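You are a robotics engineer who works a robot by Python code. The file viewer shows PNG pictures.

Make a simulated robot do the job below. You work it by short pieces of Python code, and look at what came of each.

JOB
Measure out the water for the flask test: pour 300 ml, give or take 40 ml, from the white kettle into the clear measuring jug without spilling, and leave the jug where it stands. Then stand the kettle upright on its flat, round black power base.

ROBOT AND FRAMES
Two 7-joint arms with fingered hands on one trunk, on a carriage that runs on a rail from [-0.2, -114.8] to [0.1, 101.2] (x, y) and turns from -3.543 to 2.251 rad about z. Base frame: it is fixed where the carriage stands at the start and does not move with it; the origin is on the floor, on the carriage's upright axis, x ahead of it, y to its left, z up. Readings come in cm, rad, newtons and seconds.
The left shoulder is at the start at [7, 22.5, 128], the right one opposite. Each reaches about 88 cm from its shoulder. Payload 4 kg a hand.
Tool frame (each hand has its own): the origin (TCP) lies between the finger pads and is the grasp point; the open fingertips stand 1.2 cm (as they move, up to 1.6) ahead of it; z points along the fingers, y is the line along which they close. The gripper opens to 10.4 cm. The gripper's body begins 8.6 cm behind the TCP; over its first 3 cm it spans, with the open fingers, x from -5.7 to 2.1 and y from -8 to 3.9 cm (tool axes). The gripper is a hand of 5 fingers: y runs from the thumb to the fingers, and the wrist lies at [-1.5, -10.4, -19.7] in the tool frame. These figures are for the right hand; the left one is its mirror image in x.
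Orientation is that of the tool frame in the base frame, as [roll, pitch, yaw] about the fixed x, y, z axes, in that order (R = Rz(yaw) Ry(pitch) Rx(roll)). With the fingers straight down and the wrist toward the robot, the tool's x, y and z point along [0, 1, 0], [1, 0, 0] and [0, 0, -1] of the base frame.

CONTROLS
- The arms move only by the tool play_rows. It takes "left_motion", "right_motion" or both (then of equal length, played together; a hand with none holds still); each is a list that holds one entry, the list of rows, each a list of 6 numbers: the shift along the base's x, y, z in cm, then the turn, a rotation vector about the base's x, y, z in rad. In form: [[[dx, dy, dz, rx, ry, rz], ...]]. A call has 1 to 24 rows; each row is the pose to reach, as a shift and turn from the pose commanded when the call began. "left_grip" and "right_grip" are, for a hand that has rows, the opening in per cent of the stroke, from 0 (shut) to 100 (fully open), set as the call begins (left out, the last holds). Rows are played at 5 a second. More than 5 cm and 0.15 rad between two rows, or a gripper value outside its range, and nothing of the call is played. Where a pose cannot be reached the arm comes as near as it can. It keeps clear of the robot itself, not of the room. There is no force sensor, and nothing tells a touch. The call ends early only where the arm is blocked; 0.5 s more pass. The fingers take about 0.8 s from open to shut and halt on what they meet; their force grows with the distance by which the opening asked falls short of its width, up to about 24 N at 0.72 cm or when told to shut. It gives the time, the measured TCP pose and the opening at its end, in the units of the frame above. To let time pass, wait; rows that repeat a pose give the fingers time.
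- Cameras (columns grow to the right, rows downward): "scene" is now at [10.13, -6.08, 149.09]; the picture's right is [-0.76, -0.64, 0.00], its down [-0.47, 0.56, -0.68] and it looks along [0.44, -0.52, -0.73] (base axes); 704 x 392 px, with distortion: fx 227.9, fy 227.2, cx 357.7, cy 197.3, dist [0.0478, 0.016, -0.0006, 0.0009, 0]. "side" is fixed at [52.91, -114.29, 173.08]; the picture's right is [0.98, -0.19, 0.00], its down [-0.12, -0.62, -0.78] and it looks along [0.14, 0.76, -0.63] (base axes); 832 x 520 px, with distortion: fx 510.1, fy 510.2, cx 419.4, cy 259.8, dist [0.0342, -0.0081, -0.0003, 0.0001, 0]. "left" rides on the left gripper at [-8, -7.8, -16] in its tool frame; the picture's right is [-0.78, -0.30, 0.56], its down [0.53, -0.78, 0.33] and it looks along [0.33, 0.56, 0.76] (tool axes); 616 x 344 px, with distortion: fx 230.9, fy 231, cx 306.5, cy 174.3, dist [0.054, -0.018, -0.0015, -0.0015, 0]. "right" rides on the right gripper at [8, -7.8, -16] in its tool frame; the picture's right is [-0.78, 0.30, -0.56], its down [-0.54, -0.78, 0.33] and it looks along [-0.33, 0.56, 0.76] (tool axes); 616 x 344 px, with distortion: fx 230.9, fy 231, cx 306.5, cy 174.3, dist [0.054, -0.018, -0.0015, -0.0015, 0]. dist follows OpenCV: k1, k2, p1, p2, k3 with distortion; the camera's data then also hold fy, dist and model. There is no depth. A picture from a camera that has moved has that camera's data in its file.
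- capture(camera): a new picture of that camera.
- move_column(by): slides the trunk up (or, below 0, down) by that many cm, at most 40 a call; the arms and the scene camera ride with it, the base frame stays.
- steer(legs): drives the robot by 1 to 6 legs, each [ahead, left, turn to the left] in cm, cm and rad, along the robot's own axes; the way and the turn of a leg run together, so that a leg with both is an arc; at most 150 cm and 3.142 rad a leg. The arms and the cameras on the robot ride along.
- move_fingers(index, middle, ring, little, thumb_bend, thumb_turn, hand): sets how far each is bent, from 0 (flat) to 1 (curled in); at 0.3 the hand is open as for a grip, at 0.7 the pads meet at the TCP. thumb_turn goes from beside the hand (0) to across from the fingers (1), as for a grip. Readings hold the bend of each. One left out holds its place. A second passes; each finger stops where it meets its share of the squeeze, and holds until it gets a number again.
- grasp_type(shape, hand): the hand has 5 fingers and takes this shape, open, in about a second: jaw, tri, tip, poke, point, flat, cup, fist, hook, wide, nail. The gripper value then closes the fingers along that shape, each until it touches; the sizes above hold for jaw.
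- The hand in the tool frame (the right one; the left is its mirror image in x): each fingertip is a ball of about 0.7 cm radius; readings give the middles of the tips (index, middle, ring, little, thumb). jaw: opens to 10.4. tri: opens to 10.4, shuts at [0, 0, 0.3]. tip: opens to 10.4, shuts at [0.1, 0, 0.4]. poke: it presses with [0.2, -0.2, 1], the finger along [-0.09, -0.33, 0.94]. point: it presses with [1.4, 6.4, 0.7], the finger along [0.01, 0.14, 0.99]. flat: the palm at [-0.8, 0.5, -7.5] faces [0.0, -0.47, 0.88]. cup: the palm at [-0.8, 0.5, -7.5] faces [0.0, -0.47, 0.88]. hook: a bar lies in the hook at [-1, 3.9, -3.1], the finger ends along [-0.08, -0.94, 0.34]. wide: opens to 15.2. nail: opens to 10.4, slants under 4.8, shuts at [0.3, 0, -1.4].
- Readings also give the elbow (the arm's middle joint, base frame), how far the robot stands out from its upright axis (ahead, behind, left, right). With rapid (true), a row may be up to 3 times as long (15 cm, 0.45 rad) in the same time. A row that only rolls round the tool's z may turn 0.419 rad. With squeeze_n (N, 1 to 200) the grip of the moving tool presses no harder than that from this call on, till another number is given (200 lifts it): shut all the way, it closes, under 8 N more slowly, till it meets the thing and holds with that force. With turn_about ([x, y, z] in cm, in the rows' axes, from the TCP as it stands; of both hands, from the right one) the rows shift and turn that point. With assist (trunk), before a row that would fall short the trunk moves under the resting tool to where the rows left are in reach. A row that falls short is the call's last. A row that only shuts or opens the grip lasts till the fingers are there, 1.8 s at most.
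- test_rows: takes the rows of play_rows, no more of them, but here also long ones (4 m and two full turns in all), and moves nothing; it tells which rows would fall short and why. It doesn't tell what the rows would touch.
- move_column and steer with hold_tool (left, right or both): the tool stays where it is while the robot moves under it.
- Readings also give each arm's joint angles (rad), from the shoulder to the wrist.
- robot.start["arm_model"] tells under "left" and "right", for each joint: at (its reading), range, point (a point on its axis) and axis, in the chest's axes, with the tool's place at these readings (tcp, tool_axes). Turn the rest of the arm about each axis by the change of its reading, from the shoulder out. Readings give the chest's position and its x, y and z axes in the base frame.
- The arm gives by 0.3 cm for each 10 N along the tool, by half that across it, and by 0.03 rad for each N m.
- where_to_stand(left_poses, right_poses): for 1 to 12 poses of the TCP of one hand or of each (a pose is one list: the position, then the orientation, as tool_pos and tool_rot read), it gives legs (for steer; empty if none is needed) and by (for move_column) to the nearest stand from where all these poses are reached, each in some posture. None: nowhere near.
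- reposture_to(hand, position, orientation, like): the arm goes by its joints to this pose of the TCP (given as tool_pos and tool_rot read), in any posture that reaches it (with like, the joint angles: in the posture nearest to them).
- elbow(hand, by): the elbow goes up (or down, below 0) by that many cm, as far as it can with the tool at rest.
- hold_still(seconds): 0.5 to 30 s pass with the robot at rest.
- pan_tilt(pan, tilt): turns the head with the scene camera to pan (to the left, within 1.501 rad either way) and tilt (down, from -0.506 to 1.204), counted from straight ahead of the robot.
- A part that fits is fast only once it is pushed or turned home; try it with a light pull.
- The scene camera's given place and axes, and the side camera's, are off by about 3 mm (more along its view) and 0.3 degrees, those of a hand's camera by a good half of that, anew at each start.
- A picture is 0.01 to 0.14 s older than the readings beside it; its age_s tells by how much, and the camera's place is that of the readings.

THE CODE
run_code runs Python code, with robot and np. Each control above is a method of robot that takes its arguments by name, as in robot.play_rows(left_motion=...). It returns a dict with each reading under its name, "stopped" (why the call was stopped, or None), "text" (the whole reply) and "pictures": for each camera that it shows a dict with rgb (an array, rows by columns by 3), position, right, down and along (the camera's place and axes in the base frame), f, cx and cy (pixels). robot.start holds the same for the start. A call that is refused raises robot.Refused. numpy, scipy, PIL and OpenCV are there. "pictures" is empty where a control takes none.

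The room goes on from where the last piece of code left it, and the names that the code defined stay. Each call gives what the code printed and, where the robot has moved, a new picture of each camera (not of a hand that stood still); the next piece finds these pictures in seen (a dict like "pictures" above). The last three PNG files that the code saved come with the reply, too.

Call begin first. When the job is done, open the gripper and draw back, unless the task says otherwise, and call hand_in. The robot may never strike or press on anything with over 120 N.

Request:
begin()

```text
The code runs in /workdir/runs/start0.
time: 0.0
left_tool_pos: [52.58, -1.6, 136.09]
left_tool_rot: [3.141, 0.001, 1.571]
left_gripper_width: 10.36
left_shape: jaw
left_bend: [0.3, 0.3, 0.3, 0.3, 0.3, 0.97]
left_fingertips: [[-0.53, 5.77, 0.31], [1.14, 5.9, 0.39], [2.75, 6.02, 0.04], [4.31, 5.71, -1.88], [-0.04, -5.92, 0.21]]
left_joint angles: [2.161, 0.271, -1.47, 1.541, 1.515, -1.656, 1.265]
left_elbow: [34.53, 29.75, 146.67]
right_tool_pos: [29.99, -33.88, 133.77]
right_tool_rot: [3.139, -0.003, 1.57]
right_gripper_width: 10.34
right_shape: jaw
right_bend: [0.3, 0.3, 0.3, 0.3, 0.3, 0.97]
right_fingertips: [[0.63, 5.77, 0.29], [-1.16, 5.98, 0.39], [-2.79, 5.9, 0.02], [-4.35, 5.72, -1.94], [-0.02, -5.91, 0.15]]
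right_joint angles: [0.86, 1.993, 0.044, 2.286, 2.058, -1.497, 0.661]
right_elbow: [-2.17, -53.52, 138.61]
trunk travel left (down, up): [-77.5, 16.5]
robot x, y, heading: [0.13, 0.05, 0.005]
stands out: [60.2, 22.8, 123.3, 136.8]
chest position: [0.05, 0.06, 128.05]
chest axes: [[1.0, 0.0, 0.0], [0.0, 1.0, 0.0], [0.0, 0.0, 1.0]]
head pan, tilt: [-0.871, 0.824]
at 0 s; pictures: scene, right, left, side
```

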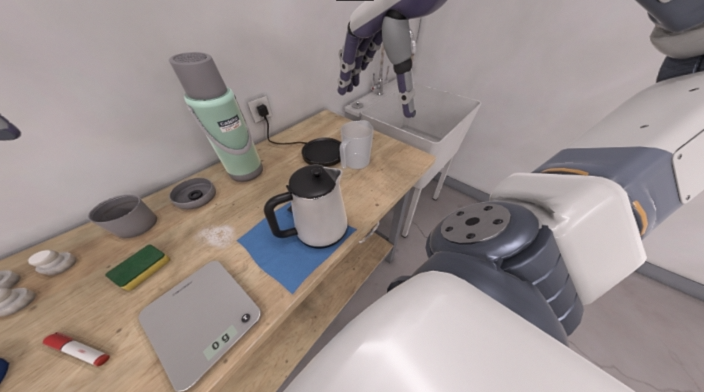

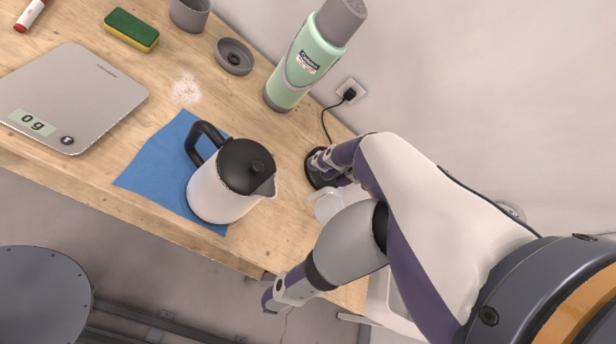

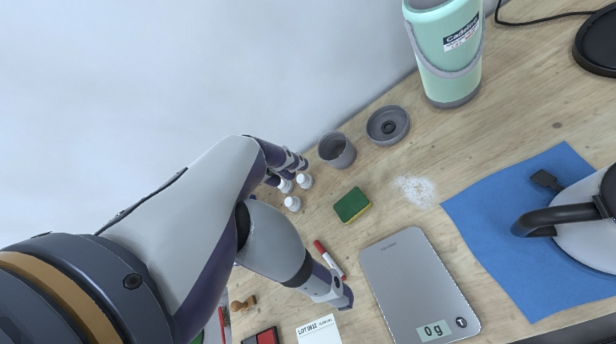

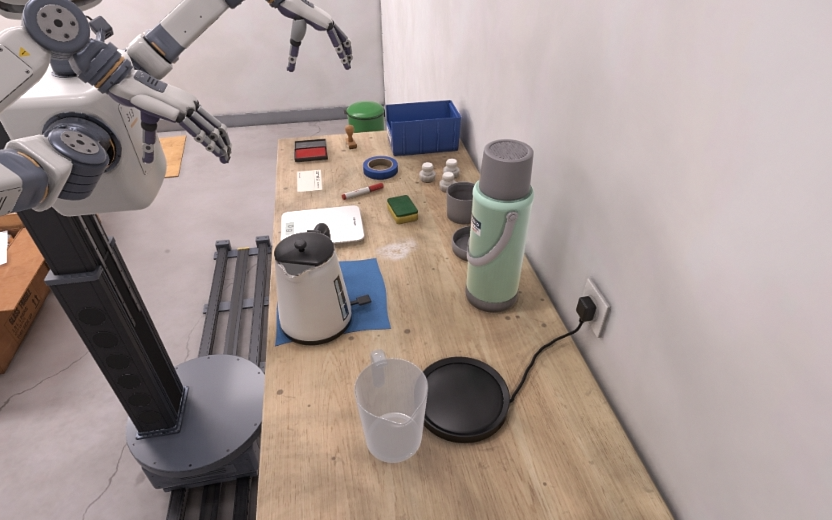

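```python
import cv2, json
from PIL import Image
from scipy.spatial.transform import Rotation as Rot
print(robot.start.keys())
P0=robot.start['pictures']
for k,v in P0.items():
    print(k,{a:(b if a!='rgb' else b.shape) for a,b in v.items()})
print(robot.start['arm_model'])
def crop(p,x0,y0,x1,y1,s,name,grid=None):
    im=p['rgb'] if isinstance(p,dict) else p
    c=im[y0:y1,x0:x1]
    c=cv2.resize(c,None,fx=s,fy=s,interpolation=cv2.INTER_CUBIC)
    c=c.copy()
    if grid:
        for x in range((x0//grid+1)*grid,x1,grid):
            X=int((x-x0+0.5)*s); cv2.line(c,(X,0),(X,8),(255,0,0),1); cv2.putText(c,str(x),(X-12,20),0,0.4,(255,0,0),1)
        for y in range((y0//grid+1)*grid,y1,grid):
            Y=int((y-y0+0.5)*s); cv2.line(c,(0,Y),(8,Y),(255,0,0),1); cv2.putText(c,str(y),(10,Y+4),0,0.4,(255,0,0),1)
    Image.fromarray(c).save(name)
crop(P0['side'],260,200,540,480,4,'a.png',20)
crop(P0['scene'],230,100,410,280,6,'b.png',20)
crop(P0['right'],140,90,380,260,5,'c.png',20)
```

```text
dict_keys(['stopped', 'text', 'time', 'left_tool_pos', 'left_tool_rot', 'left_gripper_width', 'left_shape', 'left_bend', 'left_fingertips', 'left_joint angles', 'left_elbow', 'right_tool_pos', 'right_tool_rot', 'right_gripper_width', 'right_shape', 'right_bend', 'right_fingertips', 'right_joint angles', 'right_elbow', 'trunk travel left (down, up)', 'robot x, y, heading', 'stands out', 'chest position', 'chest axes', 'head pan, tilt', 'pictures', 'arm_model'])
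scene {'position': array([ 10.13,  -6.08, 149.09]), 'right': array([-0.7645, -0.6446,  0.    ]), 'down': array([-0.4731,  0.561 , -0.6793]), 'along': array([ 0.4379, -0.5194, -0.7338]), 'f': 227.9, 'cx': 357.7, 'cy': 197.3, 'fy': 227.2, 'dist': array([ 0.0478,  0.016 , -0.0006,  0.0009,  0.    ]), 'model': 'radial', 'age_s': 0.026, 'rgb': (392, 704, 3)}
right {'position': array([ 22.39, -25.93, 149.76]), 'right': array([ 0.2937, -0.7773,  0.5563]), 'down': array([-0.7776, -0.5328, -0.3338]), 'along': array([ 0.556 , -0.3345, -0.761 ]), 'f': 230.9, 'cx': 306.5, 'cy': 174.3, 'fy': 231.0, 'dist': array([ 0.054 , -0.018 , -0.0015, -0.0015,  0.    ]), 'model': 'radial', 'age_s': 0.022, 'rgb': (344, 616, 3)}
left {'position': array([ 44.73,  -9.7 , 152.  ]), 'right': array([-0.2971, -0.7766, -0.5555]), 'down': array([-0.7772,  0.5346, -0.3318]), 'along': array([ 0.5547,  0.3331, -0.7624]), 'f': 230.9, 'cx': 306.5, 'cy': 174.3, 'fy': 231.0, 'dist': array([ 0.054 , -0.018 , -0.0015, -0.0015,  0.    ]), 'model': 'radial', 'age_s': 0.043, 'rgb': (344, 616, 3)}
side {'position': array([  52.91, -114.29,  173.08]), 'right': array([ 0.9826, -0.1857,  0.    ]), 'down': array([-0.1168, -0.618 , -0.7775]), 'along': array([ 0.1444,  0.7639, -0.6289]), 'f': 510.1, 'cx': 419.4, 'cy': 259.8, 'fy': 510.2, 'dist': array([ 0.0342, -0.0081, -0.0003,  0.0001,  0.    ]), 'model': 'radial', 'age_s': 0.114, 'rgb': (520, 832, 3)}
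{'left': {'at': [2.16142, 0.27053, -1.46869, 1.54165, 1.51495, -1.65632, 1.26624], 'range': [[-1.15192, 2.96706], [-0.40143, 2.56563], [-2.56563, 2.56563], [0.03491, 2.51327], [-2.86234, 2.86234], [-2.00713, 2.00713], [-3.00197, 3.00197]], 'point': [[7.0, 15.5, 0.0], [7.0, 22.5, 0.0], [15.16, 25.23, 5.47], [34.54, 29.67, 18.71], [38.05, 20.53, 22.31], [42.12, -0.16, 27.71], [45.43, -0.16, 23.32]], 'axis': [[0.0, -1.0, 0.0], [-0.5569, 0.0, 0.8306], [-0.8004, -0.2672, -0.5367], [0.5766, -0.0982, -0.8111], [-0.1873, 0.9504, -0.2482], [-0.7618, -0.3001, -0.5741], [-0.6018, 0.0001, 0.7986]], 'slides': [False, False, False, False, False, False, False], 'tcp': [52.57, -1.66, 7.99], 'tool_axes': [[-0.0001, 1.0, -0.0001], [1.0, 0.0001, 0.0], [0.0, -0.0001, -1.0]]}, 'right': {'at': [0.86062, 1.99386, 0.04398, 2.28551, 2.05862, -1.49714, 0.66183], 'range': [[-1.15192, 2.96706], [-0.40143, 2.56563], [-2.56563, 2.56563], [0.03491, 2.51327], [-2.86234, 2.86234], [-2.00713, 2.00713], [-3.00197, 3.00197]], 'point': [[7.0, -15.5, 0.0], [7.0, -22.5, 0.0], [3.82, -31.8, 2.73], [-2.35, -53.47, 10.67], [4.89, -48.56, 16.36], [19.53, -35.26, 25.42], [22.85, -35.26, 21.04]], 'axis': [[0.0, -1.0, 0.0], [-0.6519, 0.0, -0.7583], [-0.3113, -0.9119, 0.2676], [-0.7194, 0.4101, 0.5606], [0.673, 0.6113, 0.4164], [0.489, -0.7901, 0.3696], [0.603, 0.0001, -0.7977]], 'slides': [False, False, False, False, False, False, False], 'tcp': [30.01, -33.75, 5.72], 'tool_axes': [[0.0016, 1.0, 0.0013], [1.0, -0.0016, 0.0015], [0.0015, 0.0013, -1.0]]}}
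at 0 s; pictures: a.png, b.png, c.png
```

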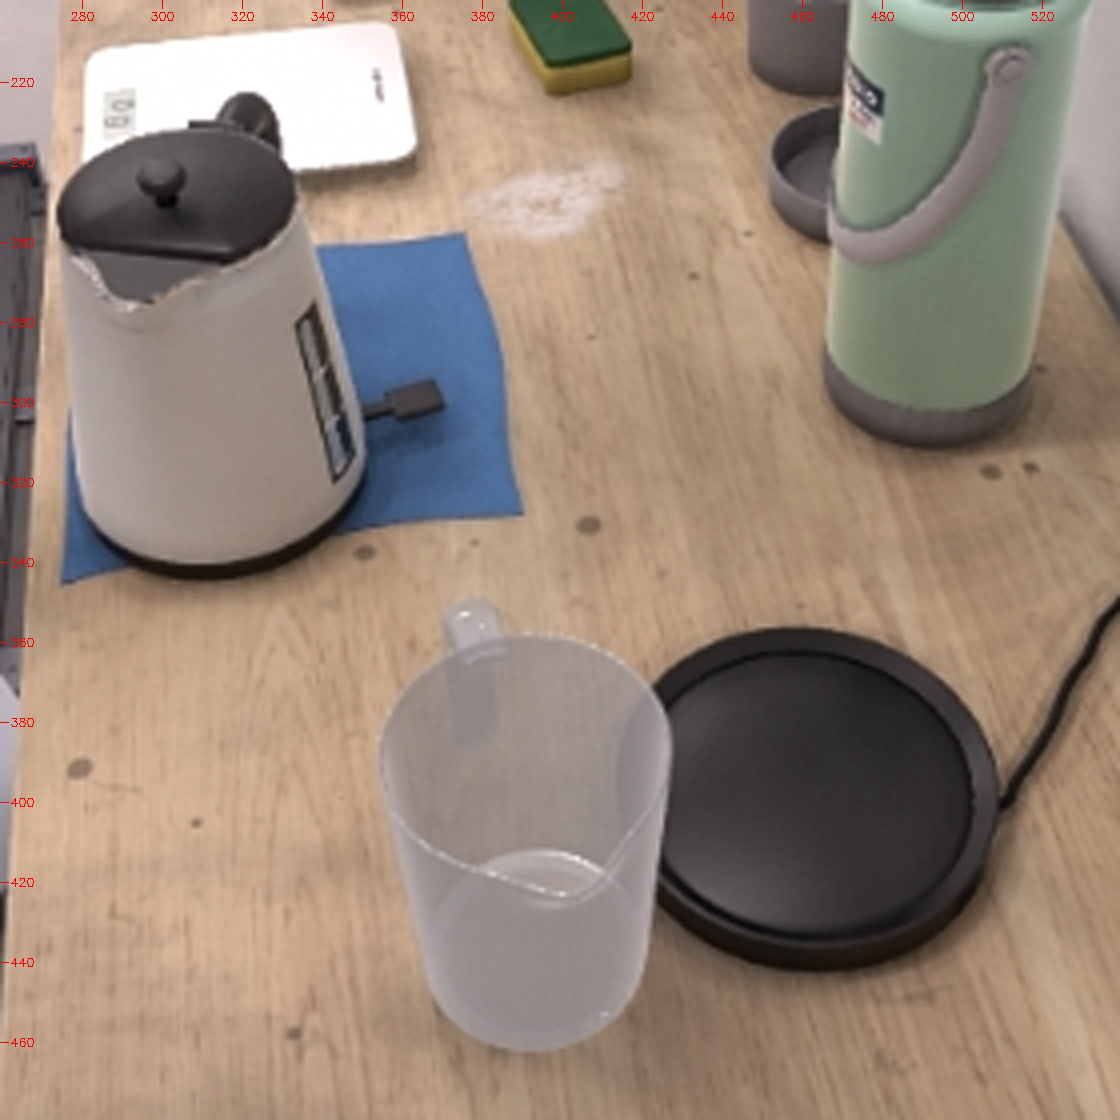

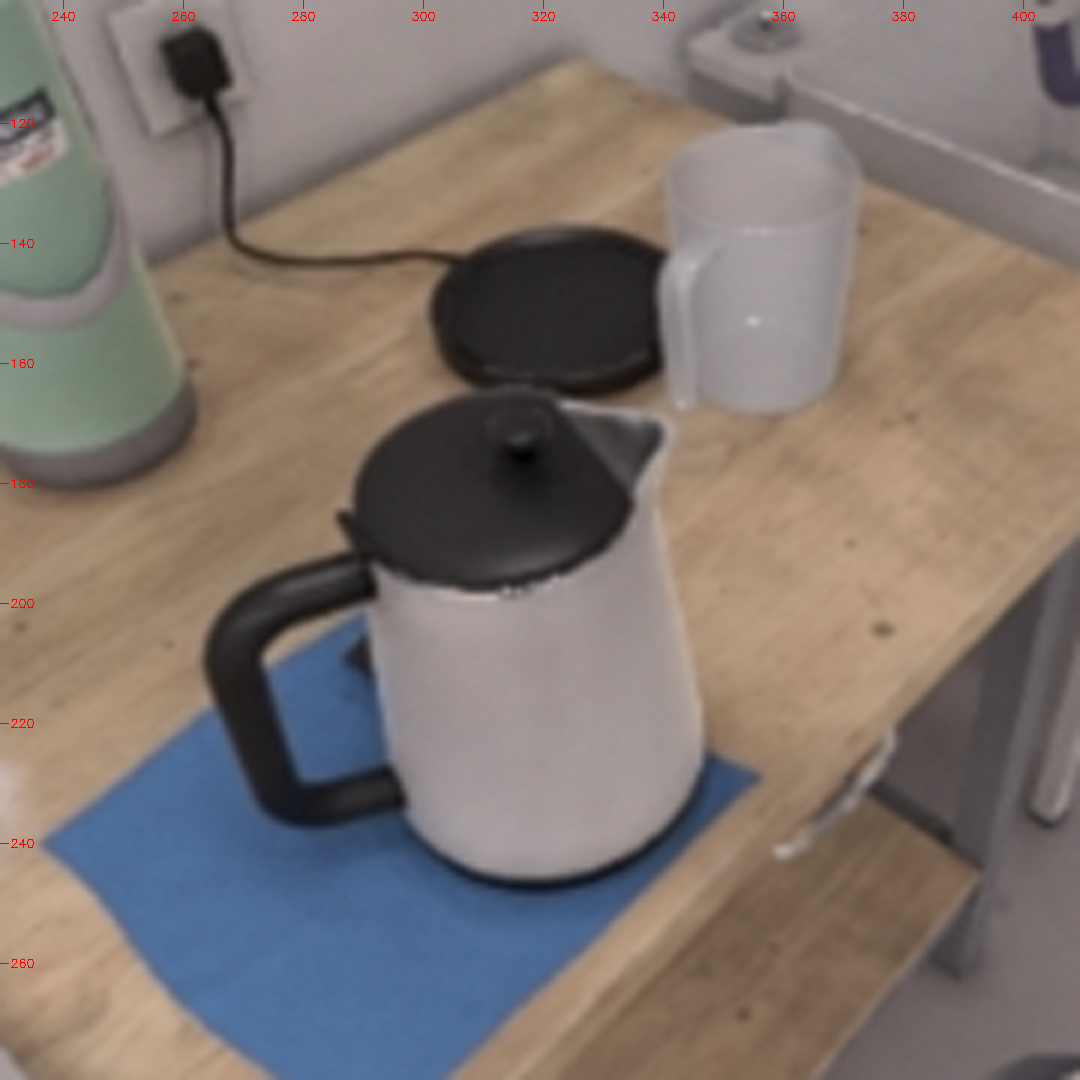

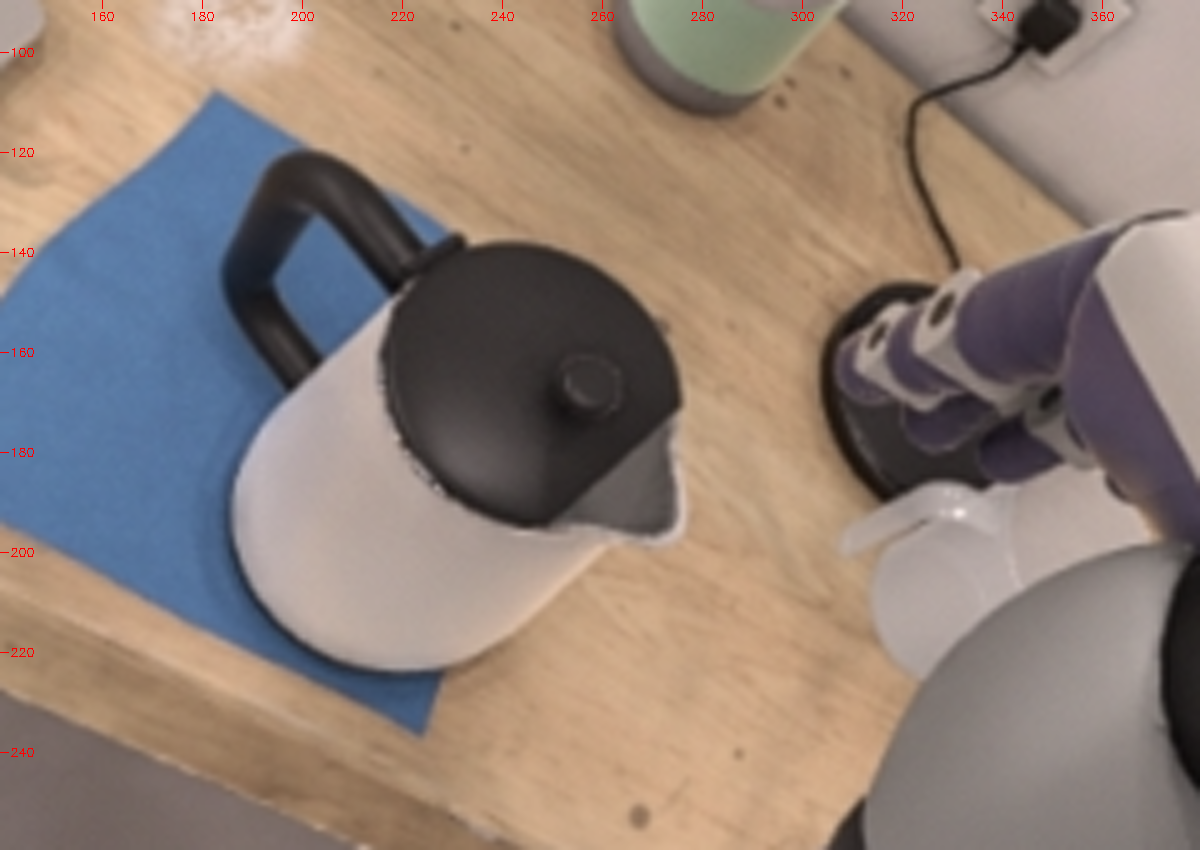

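```python
def Kd(p):
    return np.array([[p['f'],0,p['cx']],[0,p['fy'],p['cy']],[0,0,1.]]), np.array(p['dist'],float)
def Rc(p):
    M=np.array([p['right'],p['down'],p['along']],float).T
    U,S,Vt=np.linalg.svd(M); return U@Vt
def ray(p,u,v):
    K,d=Kd(p)
    n=cv2.undistortPoints(np.array([[[u,v]]],float),K,d)[0,0]
    r=Rc(p)@np.array([n[0],n[1],1.]); return np.array(p['position'],float), r/np.linalg.norm(r)
def proj(p,X):
    K,d=Kd(p); X=np.atleast_2d(np.array(X,float))
    Xc=(X-np.array(p['position']))@Rc(p)
    uv,_=cv2.projectPoints(Xc,np.zeros(3),np.zeros(3),K,d); return uv[:,0,:]
def onz(p,u,v,z):
    o,r=ray(p,u,v); return o+r*(z-o[2])/r[2]
def tri(*obs):
    A=np.zeros((3,3));b=np.zeros(3);rs=[]
    for p,u,v in obs:
        o,r=ray(p,u,v); M=np.eye(3)-np.outer(r,r); A+=M;b+=M@o; rs.append((o,M))
    X=np.linalg.solve(A,b)
    return X.round(2),[round(float(np.linalg.norm(M@(X-o))),2) for o,M in rs]
S,C,Rr,L=P0['side'],P0['scene'],P0['right'],P0['left']
def c2(x0,y0,s): return lambda X,Y:(x0+(X+.5)/s-.5,y0+(Y+.5)/s-.5)
a=c2(260,200,4);b=c2(230,100,6);c=c2(140,90,5)
print('cloth corner near',tri((S,*a(62,584)),(C,*b(762,777)),(Rr,*c(423,737))))
print('cloth corner far',tri((S,*a(466,233)),(C,*b(43,845)),(Rr,*c(216,90))))
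print('knot',tri((S,*a(79,768)),(C,*b(882,629)),(Rr,*c(639,817))))
print('knob',tri((S,*a(161,175)),(C,*b(519,425)),(Rr,*c(590,385))))
print('spout',tri((S,*a(132,308)),(C,*b(670,425)),(Rr,*c(677,537))))
print('jug spout',tri((S,*a(570,898)),(C,*b(815,124))))
print('jug handle top',tri((S,*a(470,610)),(C,*b(683,262)),(Rr,*c(945,497))))
crop(P0['left'],440,0,616,344,4,'a.png',20)
```

```text
cloth corner near (array([ 36.36, -37.13,  90.78]), [0.09, 0.31, 0.39])
cloth corner far (array([ 60.93, -11.63,  90.65]), [0.21, 0.32, 0.48])
knot (array([ 37.58, -49.17,  90.76]), [0.01, 0.4, 0.41])
knob (array([ 44.76, -32.13, 113.01]), [0.08, 0.36, 0.43])
spout (array([ 42.81, -38.49, 110.06]), [0.24, 0.23, 0.43])
jug spout (array([ 59.16, -69.64, 105.1 ]), [0.63, 0.63])
jug handle top (array([ 56.67, -54.08, 103.82]), [0.09, 0.5, 0.48])
at 0 s; pictures: a.png
```

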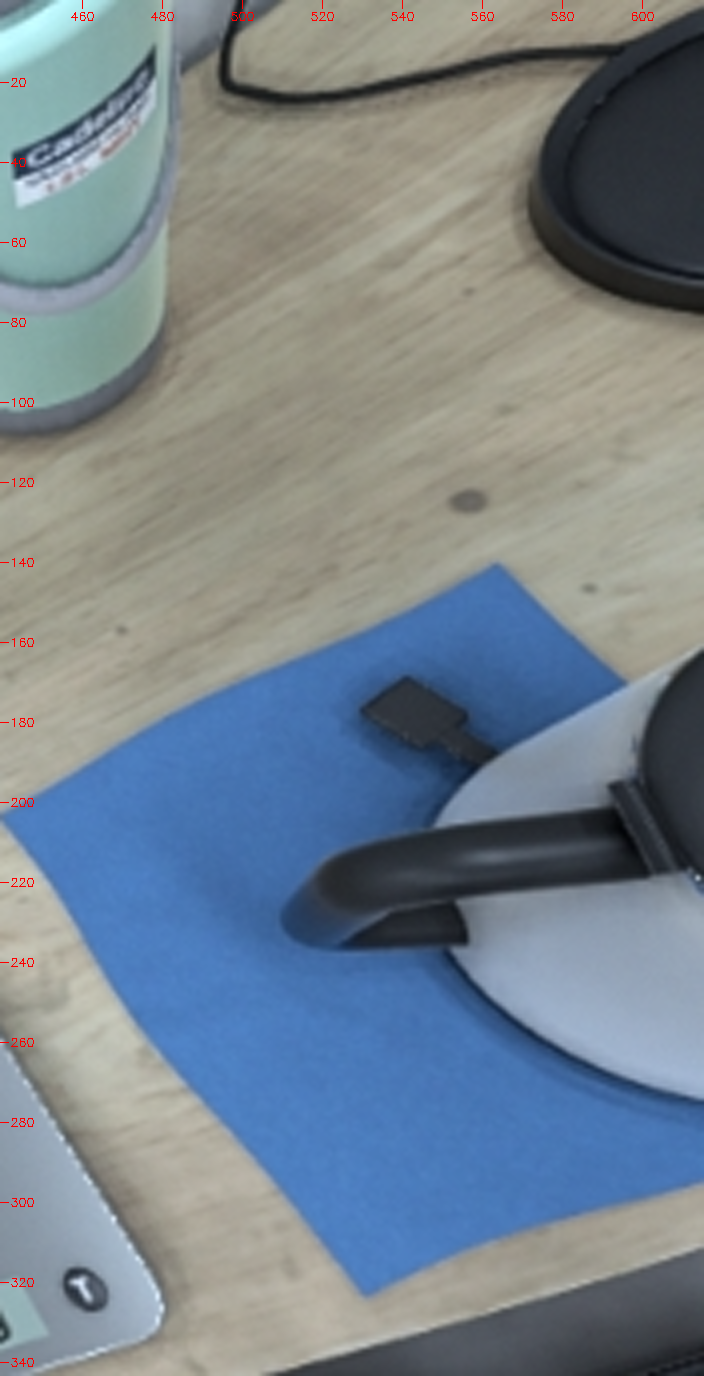

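```python
from scipy.optimize import least_squares
def fitcirc(obs,x0,fixz=None):
    # obs: list of (p,[(u,v)...])
    def res(q):
        z=fixz if fixz is not None else q[3]
        out=[]
        th=np.linspace(0,2*np.pi,721)
        X=np.c_[q[0]+q[2]*np.cos(th),q[1]+q[2]*np.sin(th),np.full_like(th,z)]
        for p,pts in obs:
            uv=proj(p,X)
            for u,v in pts:
                d=np.hypot(uv[:,0]-u,uv[:,1]-v); i=int(np.argmin(d[:-1]))
                t=uv[(i+1)%720]-uv[(i-1)%720]; t/=np.linalg.norm(t)
                out.append((u-uv[i,0])*t[1]-(v-uv[i,1])*t[0])
        return np.array(out)
    r=least_squares(res,x0 if fixz is None else x0[:3],diff_step=1e-4)
    return r.x.round(2),np.abs(r.fun).mean().round(2)
print('kettle foot',fitcirc([(S,[a(100,537),a(150,568),a(210,578),a(280,565),a(340,528),a(366,480)]),(C,[b(440,858),b(540,887),b(640,852),b(690,800)]),(Rr,[c(240,570),c(290,640)])],[45,-30,7,90.9]))
print('kettle rim',fitcirc([(S,[a(58,212),a(90,165),a(150,136),a(220,131),a(280,155),a(298,195),a(270,240)]),(C,[b(356,500),b(390,430),b(460,394),b(400,570),b(500,590),b(590,560)]),(Rr,[c(385,360),c(420,280),c(520,243),c(620,280),c(678,370),c(420,470),c(500,520)])],[45,-30,5,110]))
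print('jug rim',fitcirc([(S,[a(381,750),a(410,680),a(530,634),a(620,660),a(670,740),a(400,815),a(655,810)]),(C,[b(667,180),b(700,140),b(760,232),b(830,218),b(860,180),b(700,220)])],[57,-62,5,105]))
print('jug bottom',fitcirc([(S,[a(428,970),a(470,1035),a(535,1051),a(600,1030),a(640,975)]),(C,[b(720,405),b(765,414),b(815,400),b(838,375)])],[57,-62,5,90.7]))
print('base top outer',fitcirc([(S,[a(680,665),a(790,627),a(900,650),a(970,710),a(1000,800)]),(C,[b(432,310),b(480,250),b(570,226),b(650,242)]),(Rr,[c(830,340),c(860,295),c(910,282)])],[68,-57,8,92.5]))
print('base top inner',fitcirc([(S,[a(680,700),a(790,651),a(900,677),a(972,790),a(930,895),a(810,941),a(700,905)])],[68,-57,8,92.5],fixz=92.5))
print('base bottom',fitcirc([(S,[a(680,925),a(740,958),a(820,970),a(900,950),a(970,890)]),(C,[b(450,365),b(580,395),b(640,380)])],[68,-57,8,90.7]))
print('flask bottom',fitcirc([(S,[a(830,390),a(870,432),a(930,446),a(990,432),a(1025,400)]),(C,[b(10,475),b(80,490),b(160,468),b(195,420)])],[80,-30,6,90.7]))
```

```text
kettle foot (array([ 45.37, -30.87,   7.88,  91.4 ]), np.float64(0.47))
kettle rim (array([ 45.16, -31.16,   5.95, 110.51]), np.float64(0.94))
jug rim (array([ 58.02, -62.83,   5.88, 105.11]), np.float64(0.5))
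jug bottom (array([ 57.92, -62.95,   4.85,  90.73]), np.float64(0.29))
base top outer (array([ 71.73, -57.66,   8.98,  92.76]), np.float64(0.6))
base top inner (array([ 71.47, -58.02,   7.97]), np.float64(0.83))
base bottom (array([ 71.3 , -57.71,   9.3 ,  91.94]), np.float64(0.54))
flask bottom (array([ 86.07, -30.13,   5.9 ,  91.04]), np.float64(0.37))
at 0 s; pictures: none, as the robot has not moved
```

```python
import time
def show(r,keys=('left_fingertips','left_bend','left_gripper_width')):
    print({k:r.get(k) for k in keys}, r['stopped'])
r=robot.pan_tilt(pan=0.0,tilt=0.3)
r=robot.grasp_type(shape='hook',hand='left'); print(r['text'])
H={}
H['open']=robot.capture(camera='scene')['pictures']['scene']; H['opens']=robot.capture(camera='side')['pictures']['side']; H['openl']=robot.capture(camera='left')['pictures']['left']
for g in (80,60,40,20,0):
    r=robot.play_rows(left_motion=[[[0,0,0,0,0,0]]*3],left_grip=g); print(g); show(r)
H['shut']=robot.capture(camera='scene')['pictures']['scene']; H['shuts']=robot.capture(camera='side')['pictures']['side']; H['shutl']=robot.capture(camera='left')['pictures']['left']
Image.fromarray(np.vstack([H['open']['rgb'],H['shut']['rgb']])).resize((1408,1568),Image.BICUBIC).save('a.png')
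Image.fromarray(np.hstack([H['opens']['rgb'][0:100,250:380],H['shuts']['rgb'][0:100,250:380]])).resize((1560,600),Image.BICUBIC).save('b.png')
```

```text
time: 3.2
left_tool_pos: [52.58, -1.59, 136.09]
left_tool_rot: [3.141, 0.001, 1.571]
left_gripper_width: 3.97
left_shape: hook
left_bend: [0.58, 0.51, 0.54, 0.62, 0.77, 0.18]
left_fingertips: [[-0.75, 3.38, -1.55], [1.02, 3.81, -0.88], [2.75, 3.38, -1.44], [4.75, 2.52, -2.74], [-4.64, 4.88, -4.19]]
left_joint angles: [2.161, 0.271, -1.47, 1.541, 1.515, -1.656, 1.267]
left_elbow: [34.53, 29.75, 146.67]
right_tool_pos: [29.98, -33.88, 133.77]
right_tool_rot: [3.139, -0.003, 1.57]
right_gripper_width: 10.34
right_shape: jaw
right_bend: [0.3, 0.3, 0.3, 0.3, 0.3, 0.97]
right_fingertips: [[0.63, 5.77, 0.29], [-1.16, 5.98, 0.39], [-2.79, 5.9, 0.02], [-4.35, 5.72, -1.94], [-0.02, -5.91, 0.15]]
right_joint angles: [0.86, 1.993, 0.044, 2.286, 2.059, -1.497, 0.661]
right_elbow: [-2.17, -53.52, 138.61]
trunk travel left (down, up): [-77.5, 16.5]
robot x, y, heading: [0.13, 0.05, 0.005]
stands out: [60.4, 22.8, 123.3, 136.8]
chest position: [0.05, 0.06, 128.05]
chest axes: [[1.0, 0.0, 0.0], [0.0, 1.0, 0.0], [0.0, 0.0, 1.0]]
head pan, tilt: [0.002, 0.302]
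80
{'left_fingertips': [[-0.86, 2.19, -2.24], [0.98, 2.55, -1.68], [2.74, 2.03, -2.15], [4.61, 1.34, -3.6], [-4.92, 4.84, -4.16]], 'left_bend': [0.72, 0.68, 0.71, 0.74, 0.77, 0.14], 'left_gripper_width': 3.2} None
60
{'left_fingertips': [[-0.76, 1.33, -2.93], [0.99, 1.61, -2.45], [2.69, 1.2, -2.9], [4.46, 0.59, -4.15], [-4.89, 4.99, -4.17]], 'left_bend': [0.78, 0.76, 0.77, 0.79, 0.74, 0.13], 'left_gripper_width': 2.39} None
40
{'left_fingertips': [[-0.67, 0.9, -3.69], [1.02, 0.97, -3.22], [2.7, 0.61, -3.83], [4.36, 0.24, -4.99], [-4.89, 4.99, -4.17]], 'left_bend': [0.83, 0.81, 0.82, 0.85, 0.76, 0.13], 'left_gripper_width': 1.6} None
20
{'left_fingertips': [[-0.74, 0.51, -4.66], [1.05, 0.58, -4.42], [2.71, 0.18, -4.64], [4.37, -0.12, -5.6], [-4.78, 4.92, -4.18]], 'left_bend': [0.9, 0.88, 0.88, 0.9, 0.76, 0.13], 'left_gripper_width': 0.84} None
0
{'left_fingertips': [[-0.76, 0.47, -5.68], [1.0, 0.29, -5.61], [2.66, 0.07, -5.7], [4.4, -0.05, -6.23], [-3.9, 5.29, -4.41]], 'left_bend': [0.99, 0.99, 0.96, 0.95, 0.82, 0.13], 'left_gripper_width': 0.05} None
at 11 s; pictures: scene, left, side, a.png, b.png
```

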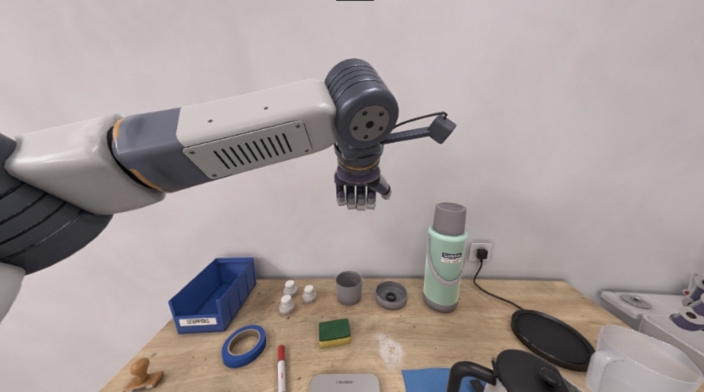

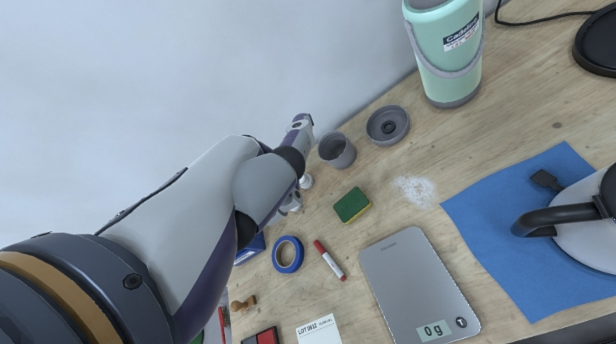

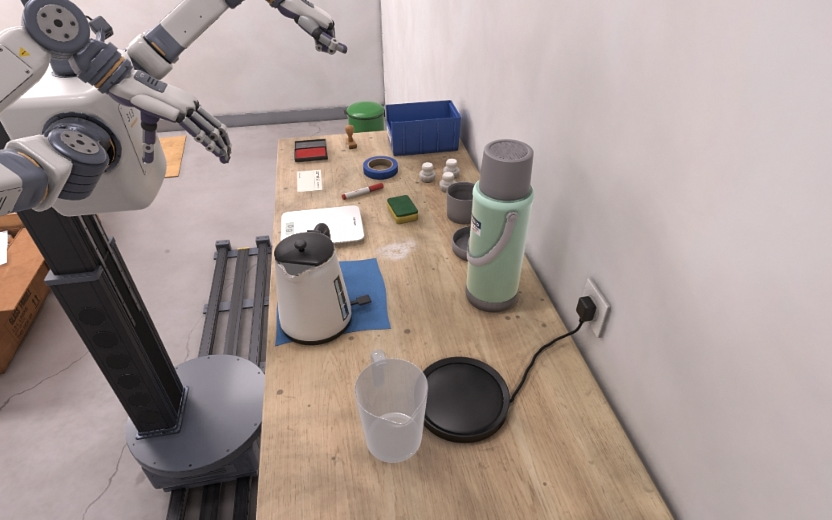

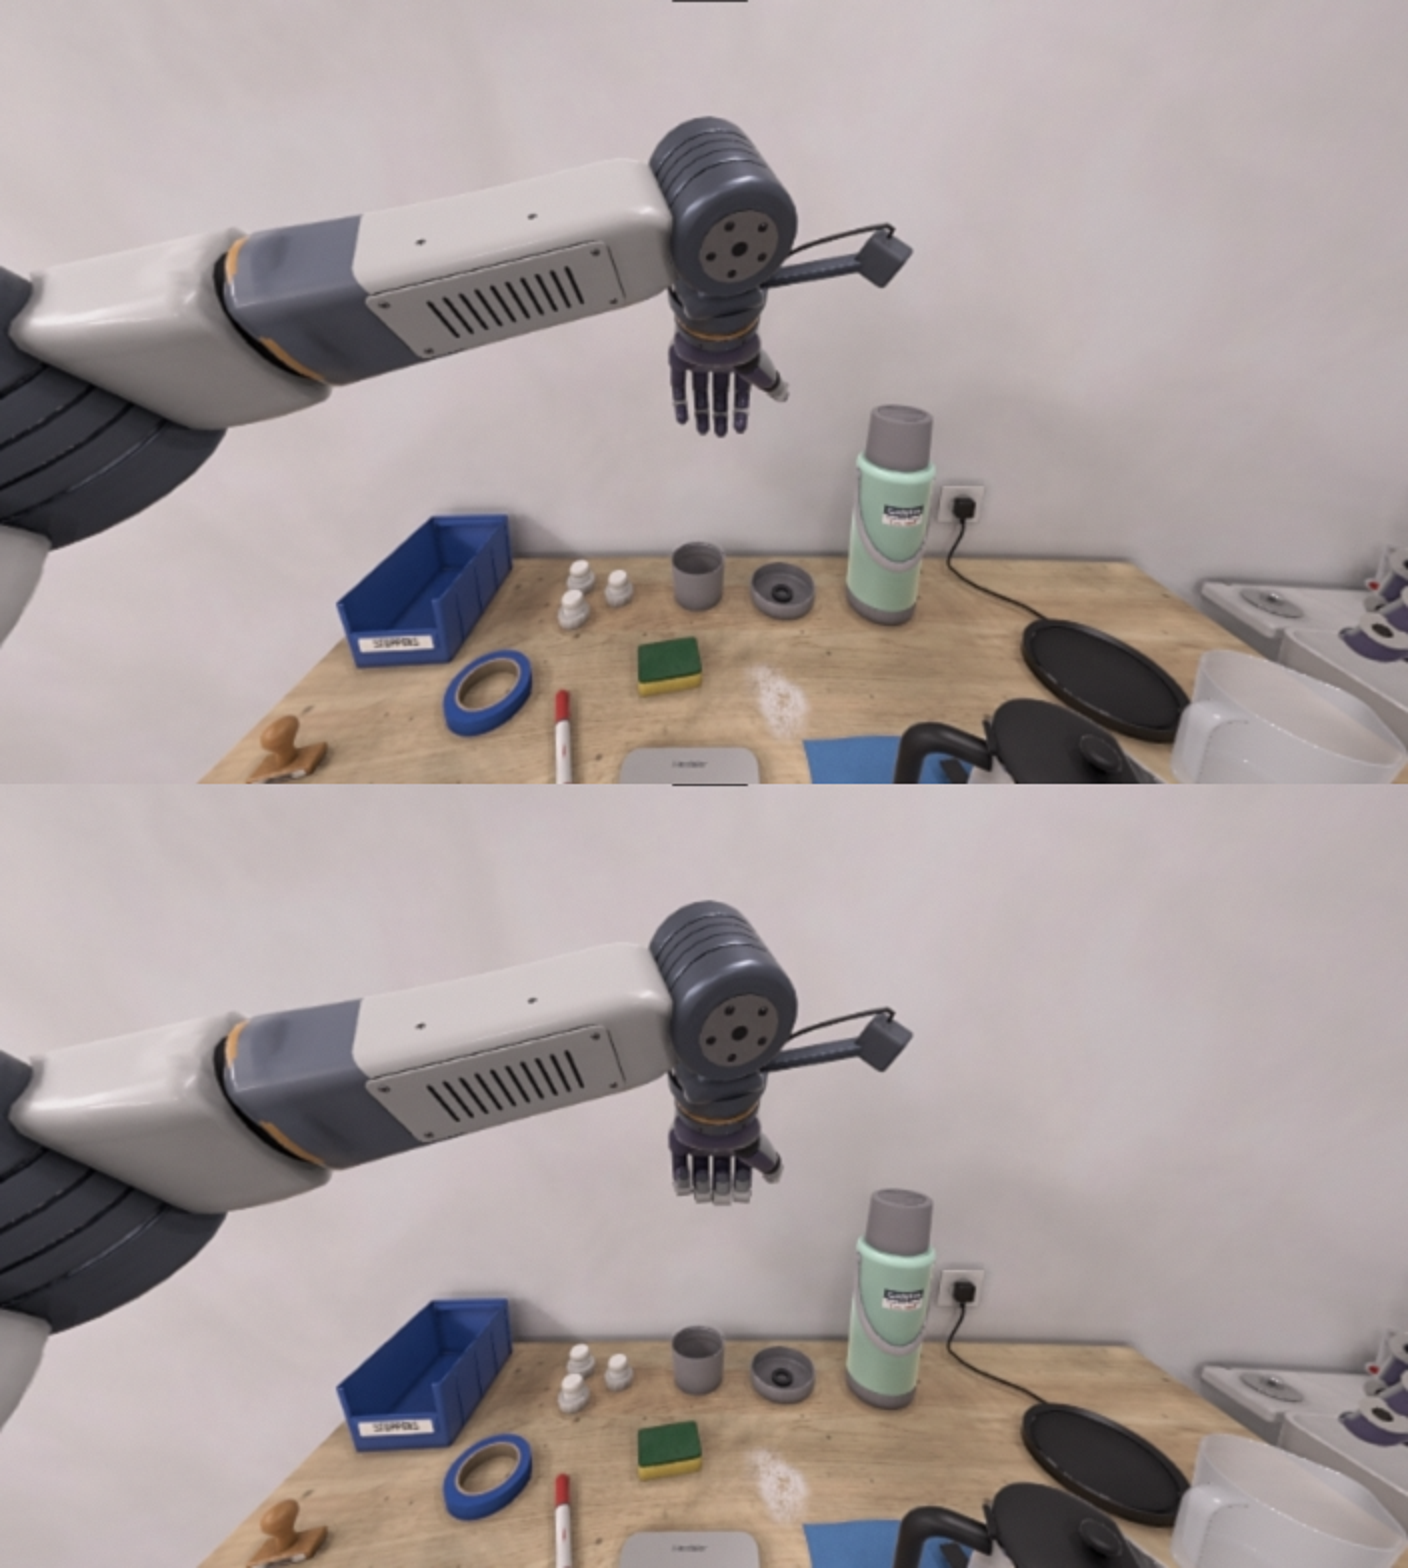

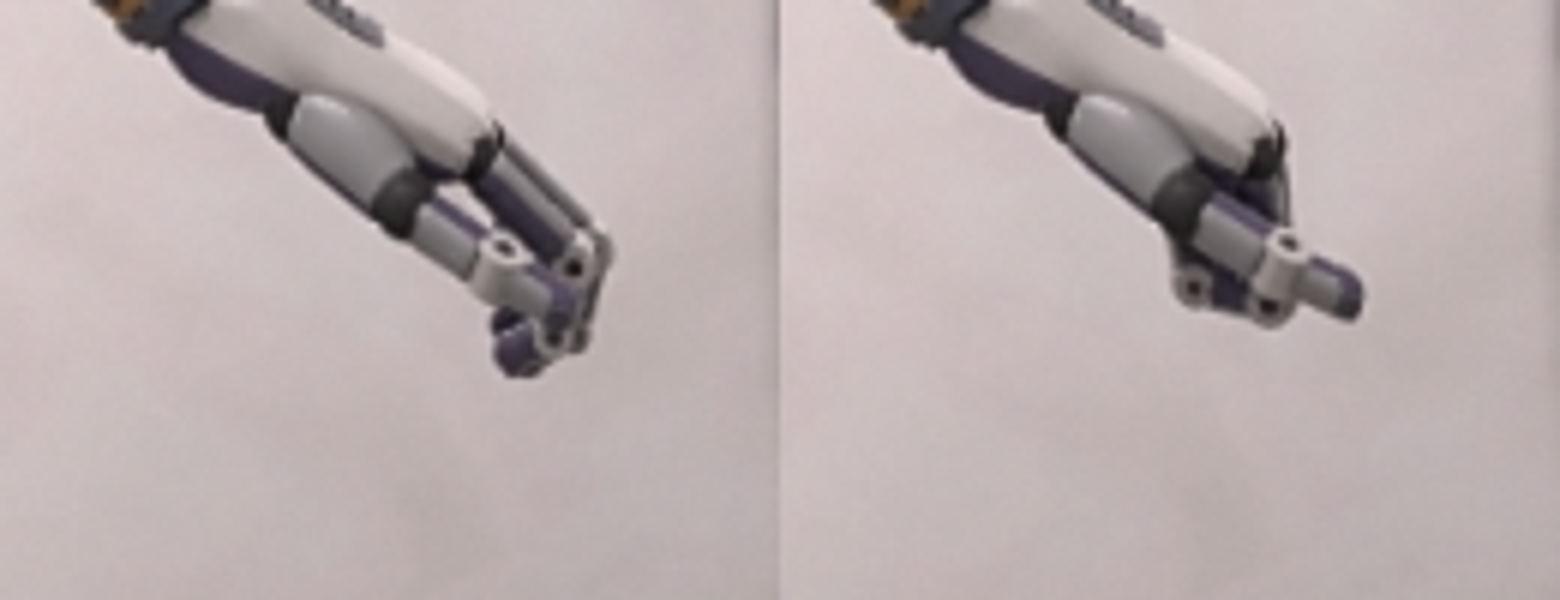

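```python
AM=robot.start['arm_model']
def fk(hand,q,chest=None,all=False):
    m=AM[hand]; T=np.eye(4); pts=[]
    for i in range(7):
        ax=np.array(m['axis'][i],float); ax/=np.linalg.norm(ax); p=np.array(m['point'][i],float)
        pts.append((T@np.r_[p,1])[:3])
        Rm=Rot.from_rotvec(ax*(q[i]-m['at'][i])).as_matrix()
        A=np.eye(4);A[:3,:3]=Rm;A[:3,3]=p-Rm@p; T=T@A
    M=np.array(m['tool_axes'],float).T; U,_,Vt=np.linalg.svd(M); M=U@Vt
    pos=(T@np.r_[m['tcp'],1])[:3]; Rt=T[:3,:3]@M; pts=np.array(pts)
    if chest is not None:
        cp,cR=chest; pos=cp+cR@pos; Rt=cR@Rt; pts=cp+pts@cR.T
    return (pos,Rt,pts) if all else (pos,Rt)
def Rz(t): return Rot.from_euler('z',t).as_matrix()
def rv(v): return Rot.from_rotvec(v).as_matrix()
def eul(Rm): return Rot.from_matrix(Rm).as_euler('xyz')
def mat(e): return Rot.from_euler('xyz',e).as_matrix()
def ik(hand,pos,Rt,chest,q0,wq=0.02,qref=None):
    rg=np.array(AM[hand]['range']); lo,hi=rg[:,0]+0.03,rg[:,1]-0.03
    q0=np.clip(q0,lo+1e-3,hi-1e-3); qref=q0 if qref is None else qref
    def res(q):
        p,Rm=fk(hand,q,chest)
        return np.r_[p-pos,30*Rot.from_matrix(Rm@Rt.T).as_rotvec(),wq*(q-qref)]
    s=least_squares(res,q0,bounds=(lo,hi)); return s.x,np.linalg.norm(s.fun[:6])
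ST={'last':r}
def upd(r): ST['last']=r; return r
def chest_now():
    r=ST['last']; return np.array(r['chest position'],float), Rz(r['robot x, y, heading'][2])
def pose(hand,r=None):
    r=r or ST['last']; return np.array(r[hand+'_tool_pos'],float),mat(r[hand+'_tool_rot'])
CMD={h:pose(h) for h in('left','right')}
def sync(h=None):
    for k in ([h] if h else ['left','right']): CMD[k]=pose(k)
def interp(p0,R0,p1,R1,dp=2.5,dr=0.1,ease=True,nmin=1):
    w=Rot.from_matrix(R1@R0.T).as_rotvec()
    n=max(nmin,int(np.ceil(max(np.linalg.norm(p1-p0)/dp,np.linalg.norm(w)/dr)*(1.5 if ease else 1))))
    out=[]
    for i in range(1,n+1):
        s=i/n
        if ease: s=s*s*(3-2*s)
        out.append((p0+(p1-p0)*s,rv(w*s)@R0))
    return out
def rows_of(hand,path):
    p0,R0=CMD[hand]
    return [[float(x) for x in np.r_[p-p0,Rot.from_matrix(Rm@R0.T).as_rotvec()]] for p,Rm in path]
def play(hand,path,**kw):
    r=None
    for i in range(0,len(path),24):
        seg=path[i:i+24]
        r=upd(robot.play_rows(**{hand+'_motion':[rows_of(hand,seg)]},**kw))
        if r['stopped']:
            print('STOPPED',r['stopped']); print(r['text']); sync(hand); return r
        CMD[hand]=seg[-1]
    return r
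def goto(hand,p=None,Rm=None,dp=2.5,dr=0.1,nmin=1,**kw):
    p0,R0=CMD[hand]; p=p0 if p is None else np.array(p,float); Rm=R0 if Rm is None else Rm
    r=play(hand,interp(p0,R0,p,Rm,dp,dr,nmin=nmin),**kw); rep(hand); return r
def rep(hand):
    r=ST['last']; p,Rm=pose(hand)
    print(hand,'t',r['time'],'pos',p,'err',(p-CMD[hand][0]).round(2),Rot.from_matrix(Rm@CMD[hand][1].T).as_rotvec().round(3),'q',r[hand+'_joint angles'],'elbow',r[hand+'_elbow'])
def test(hand,path):
    t=robot.test_rows(**{hand+'_motion':[rows_of(hand,path)]}); print(t['text'][:1200]); return t
def cap(c): return robot.capture(camera=c)['pictures'][c]
# camera mounts in the tool frame, as measured at the start
CAM={}
for h in('left','right'):
    p,Rm=pose(h,robot.start); CAM[h]=(Rm.T@(np.array(P0[h]['position'])-p),Rm.T@Rc(P0[h])); print(h,CAM[h])
for h in('left','right'):
    print(fk(h,r[h+'_joint angles'],chest_now(),True))
print(r['text'])
```

```text
left (array([ -8.11430695,  -7.8422239 , -15.90654416]), array([[-0.77601853,  0.5351409 ,  0.33379553],
       [-0.29758193, -0.77728734,  0.55431886],
       [ 0.55609373,  0.33083019,  0.76243764]]))
right (array([  7.99187958,  -7.56490831, -15.98576314]), array([[-0.77541038, -0.53441824, -0.33635678],
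       [ 0.2958163 , -0.77803192,  0.55421932],
       [-0.55788123,  0.3302476 ,  0.76138365]]))
(array([ 52.67739498,  -1.29752735, 135.998035  ]), array([[-7.13184904e-03,  9.99974262e-01, -7.82243012e-04],
       [ 9.99974489e-01,  7.13153558e-03, -4.02769216e-04],
       [-3.97180255e-04, -7.85095545e-04, -9.99999613e-01]]), array([[6.97241282e+00, 1.55948061e+01, 1.28050000e+02],
       [6.93741297e+00, 2.25947186e+01, 1.28050000e+02],
       [1.50848677e+01, 2.53701073e+01, 1.33515858e+02],
       [3.44477064e+01, 2.99177532e+01, 1.46744425e+02],
       [3.80211485e+01, 2.07997262e+01, 1.50337724e+02],
       [4.22325483e+01, 1.34927696e-01, 1.55725786e+02],
       [4.55390287e+01, 1.56871808e-01, 1.51333189e+02]]))
(array([ 30.22893199, -33.51476386, 133.73493258]), array([[-5.20408865e-03,  9.99986297e-01,  5.68244983e-04],
       [ 9.99985579e-01,  5.20332931e-03,  1.32969733e-03],
       [ 1.32672234e-03,  5.75156651e-04, -9.99998955e-01]]), array([[  7.12741218, -15.4048064 , 128.05      ],
       [  7.16241203, -22.4047189 , 128.05      ],
       [  4.03672555, -31.72406466, 130.77675239],
       [ -2.00578349, -53.4329992 , 138.70843856],
       [  5.20953293, -48.48126158, 144.39362136],
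       [ 19.77765507, -35.09644022, 153.44456464],
       [ 23.09352971, -35.07376516, 149.06149936]]))
time: 11.2
left_tool_pos: [52.58, -1.6, 136.09]
left_tool_rot: [3.141, 0.001, 1.571]
left_gripper_width: 0.05
left_shape: hook
left_bend: [0.99, 0.99, 0.96, 0.95, 0.82, 0.13]
left_fingertips: [[-0.76, 0.47, -5.68], [1.0, 0.29, -5.61], [2.66, 0.07, -5.7], [4.4, -0.05, -6.23], [-3.9, 5.29, -4.41]]
left_joint angles: [2.161, 0.271, -1.47, 1.541, 1.515, -1.656, 1.267]
left_elbow: [34.53, 29.75, 146.67]
right_tool_pos: [29.98, -33.88, 133.77]
right_tool_rot: [3.139, -0.003, 1.57]
right_gripper_width: 10.34
right_shape: jaw
right_bend: [0.3, 0.3, 0.3, 0.3, 0.3, 0.97]
right_fingertips: [[0.63, 5.77, 0.29], [-1.16, 5.98, 0.39], [-2.79, 5.9, 0.02], [-4.35, 5.72, -1.94], [-0.02, -5.91, 0.15]]
right_joint angles: [0.86, 1.993, 0.044, 2.286, 2.059, -1.497, 0.661]
right_elbow: [-2.17, -53.52, 138.61]
left joints allow a turn about the tool's z of: [2.443, -1.222]
trunk travel left (down, up): [-77.5, 16.5]
robot x, y, heading: [0.13, 0.05, 0.005]
stands out: [59.0, 22.8, 123.3, 136.8]
chest position: [0.05, 0.06, 128.05]
chest axes: [[1.0, 0.0, 0.0], [0.0, 1.0, 0.0], [0.0, 0.0, 1.0]]
head pan, tilt: [0.002, 0.302]
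at 11 s; pictures: none, as the robot has not moved
```

```python
l=c2(440,0,4)
print('top root',tri((C,*b(368,574)),(Rr,*c(408,268)),(L,*l(635,845))))
print('top bend',tri((C,*b(243,625)),(Rr,*c(305,178)),(L,*l(365,875)),(S,*a(248,112))))
print('low bend',tri((C,*b(288,800)),(Rr,*c(248,283)),(L,*l(320,922))))
print('low root',tri((C,*b(398,786)),(Rr,*c(305,372)),(L,*l(465,920))))
print('lever',tri((S,*a(413,396)),(L,*l(413,712))))
print('lever tip',tri((S,*a(440,390)),(L,*l(384,695))))
print('gauge',[onz(S,*a(*q),z).round(1) for q,z in (((305,312),105),((345,477),95))])
r=upd(robot.pan_tilt(pan=-0.75,tilt=0.8))
p=r['pictures']['scene']; crop(p,280,110,440,290,6,'a.png',20)
```

```text
top root (array([ 46.86, -24.91, 108.92]), [0.26, 0.1, 0.18])
top bend (array([ 48.88, -19.94, 107.81]), [0.41, 0.44, 0.41, 0.06])
low bend (array([ 49.17, -19.37,  96.75]), [0.5, 0.33, 0.19])
low root (array([ 47.35, -23.57,  95.16]), [0.43, 0.13, 0.32])
lever (array([ 55.88, -28.81,  93.3 ]), [0.12, 0.12])
lever tip (array([ 57.29, -28.56,  93.21]), [0.29, 0.29])
gauge [array([ 50.8, -34.1, 105. ]), array([ 51.8, -36.2,  95. ])]
Traceback (most recent call last):
  File "code6", line 11, in <module>
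    p=r['pictures']['scene']; crop(p,280,110,440,290,6,'a.png',20)
      ~~~~~~~~~~~~~^^^^^^^^^
KeyError: 'scene'
at 13 s; pictures: scene, side
```

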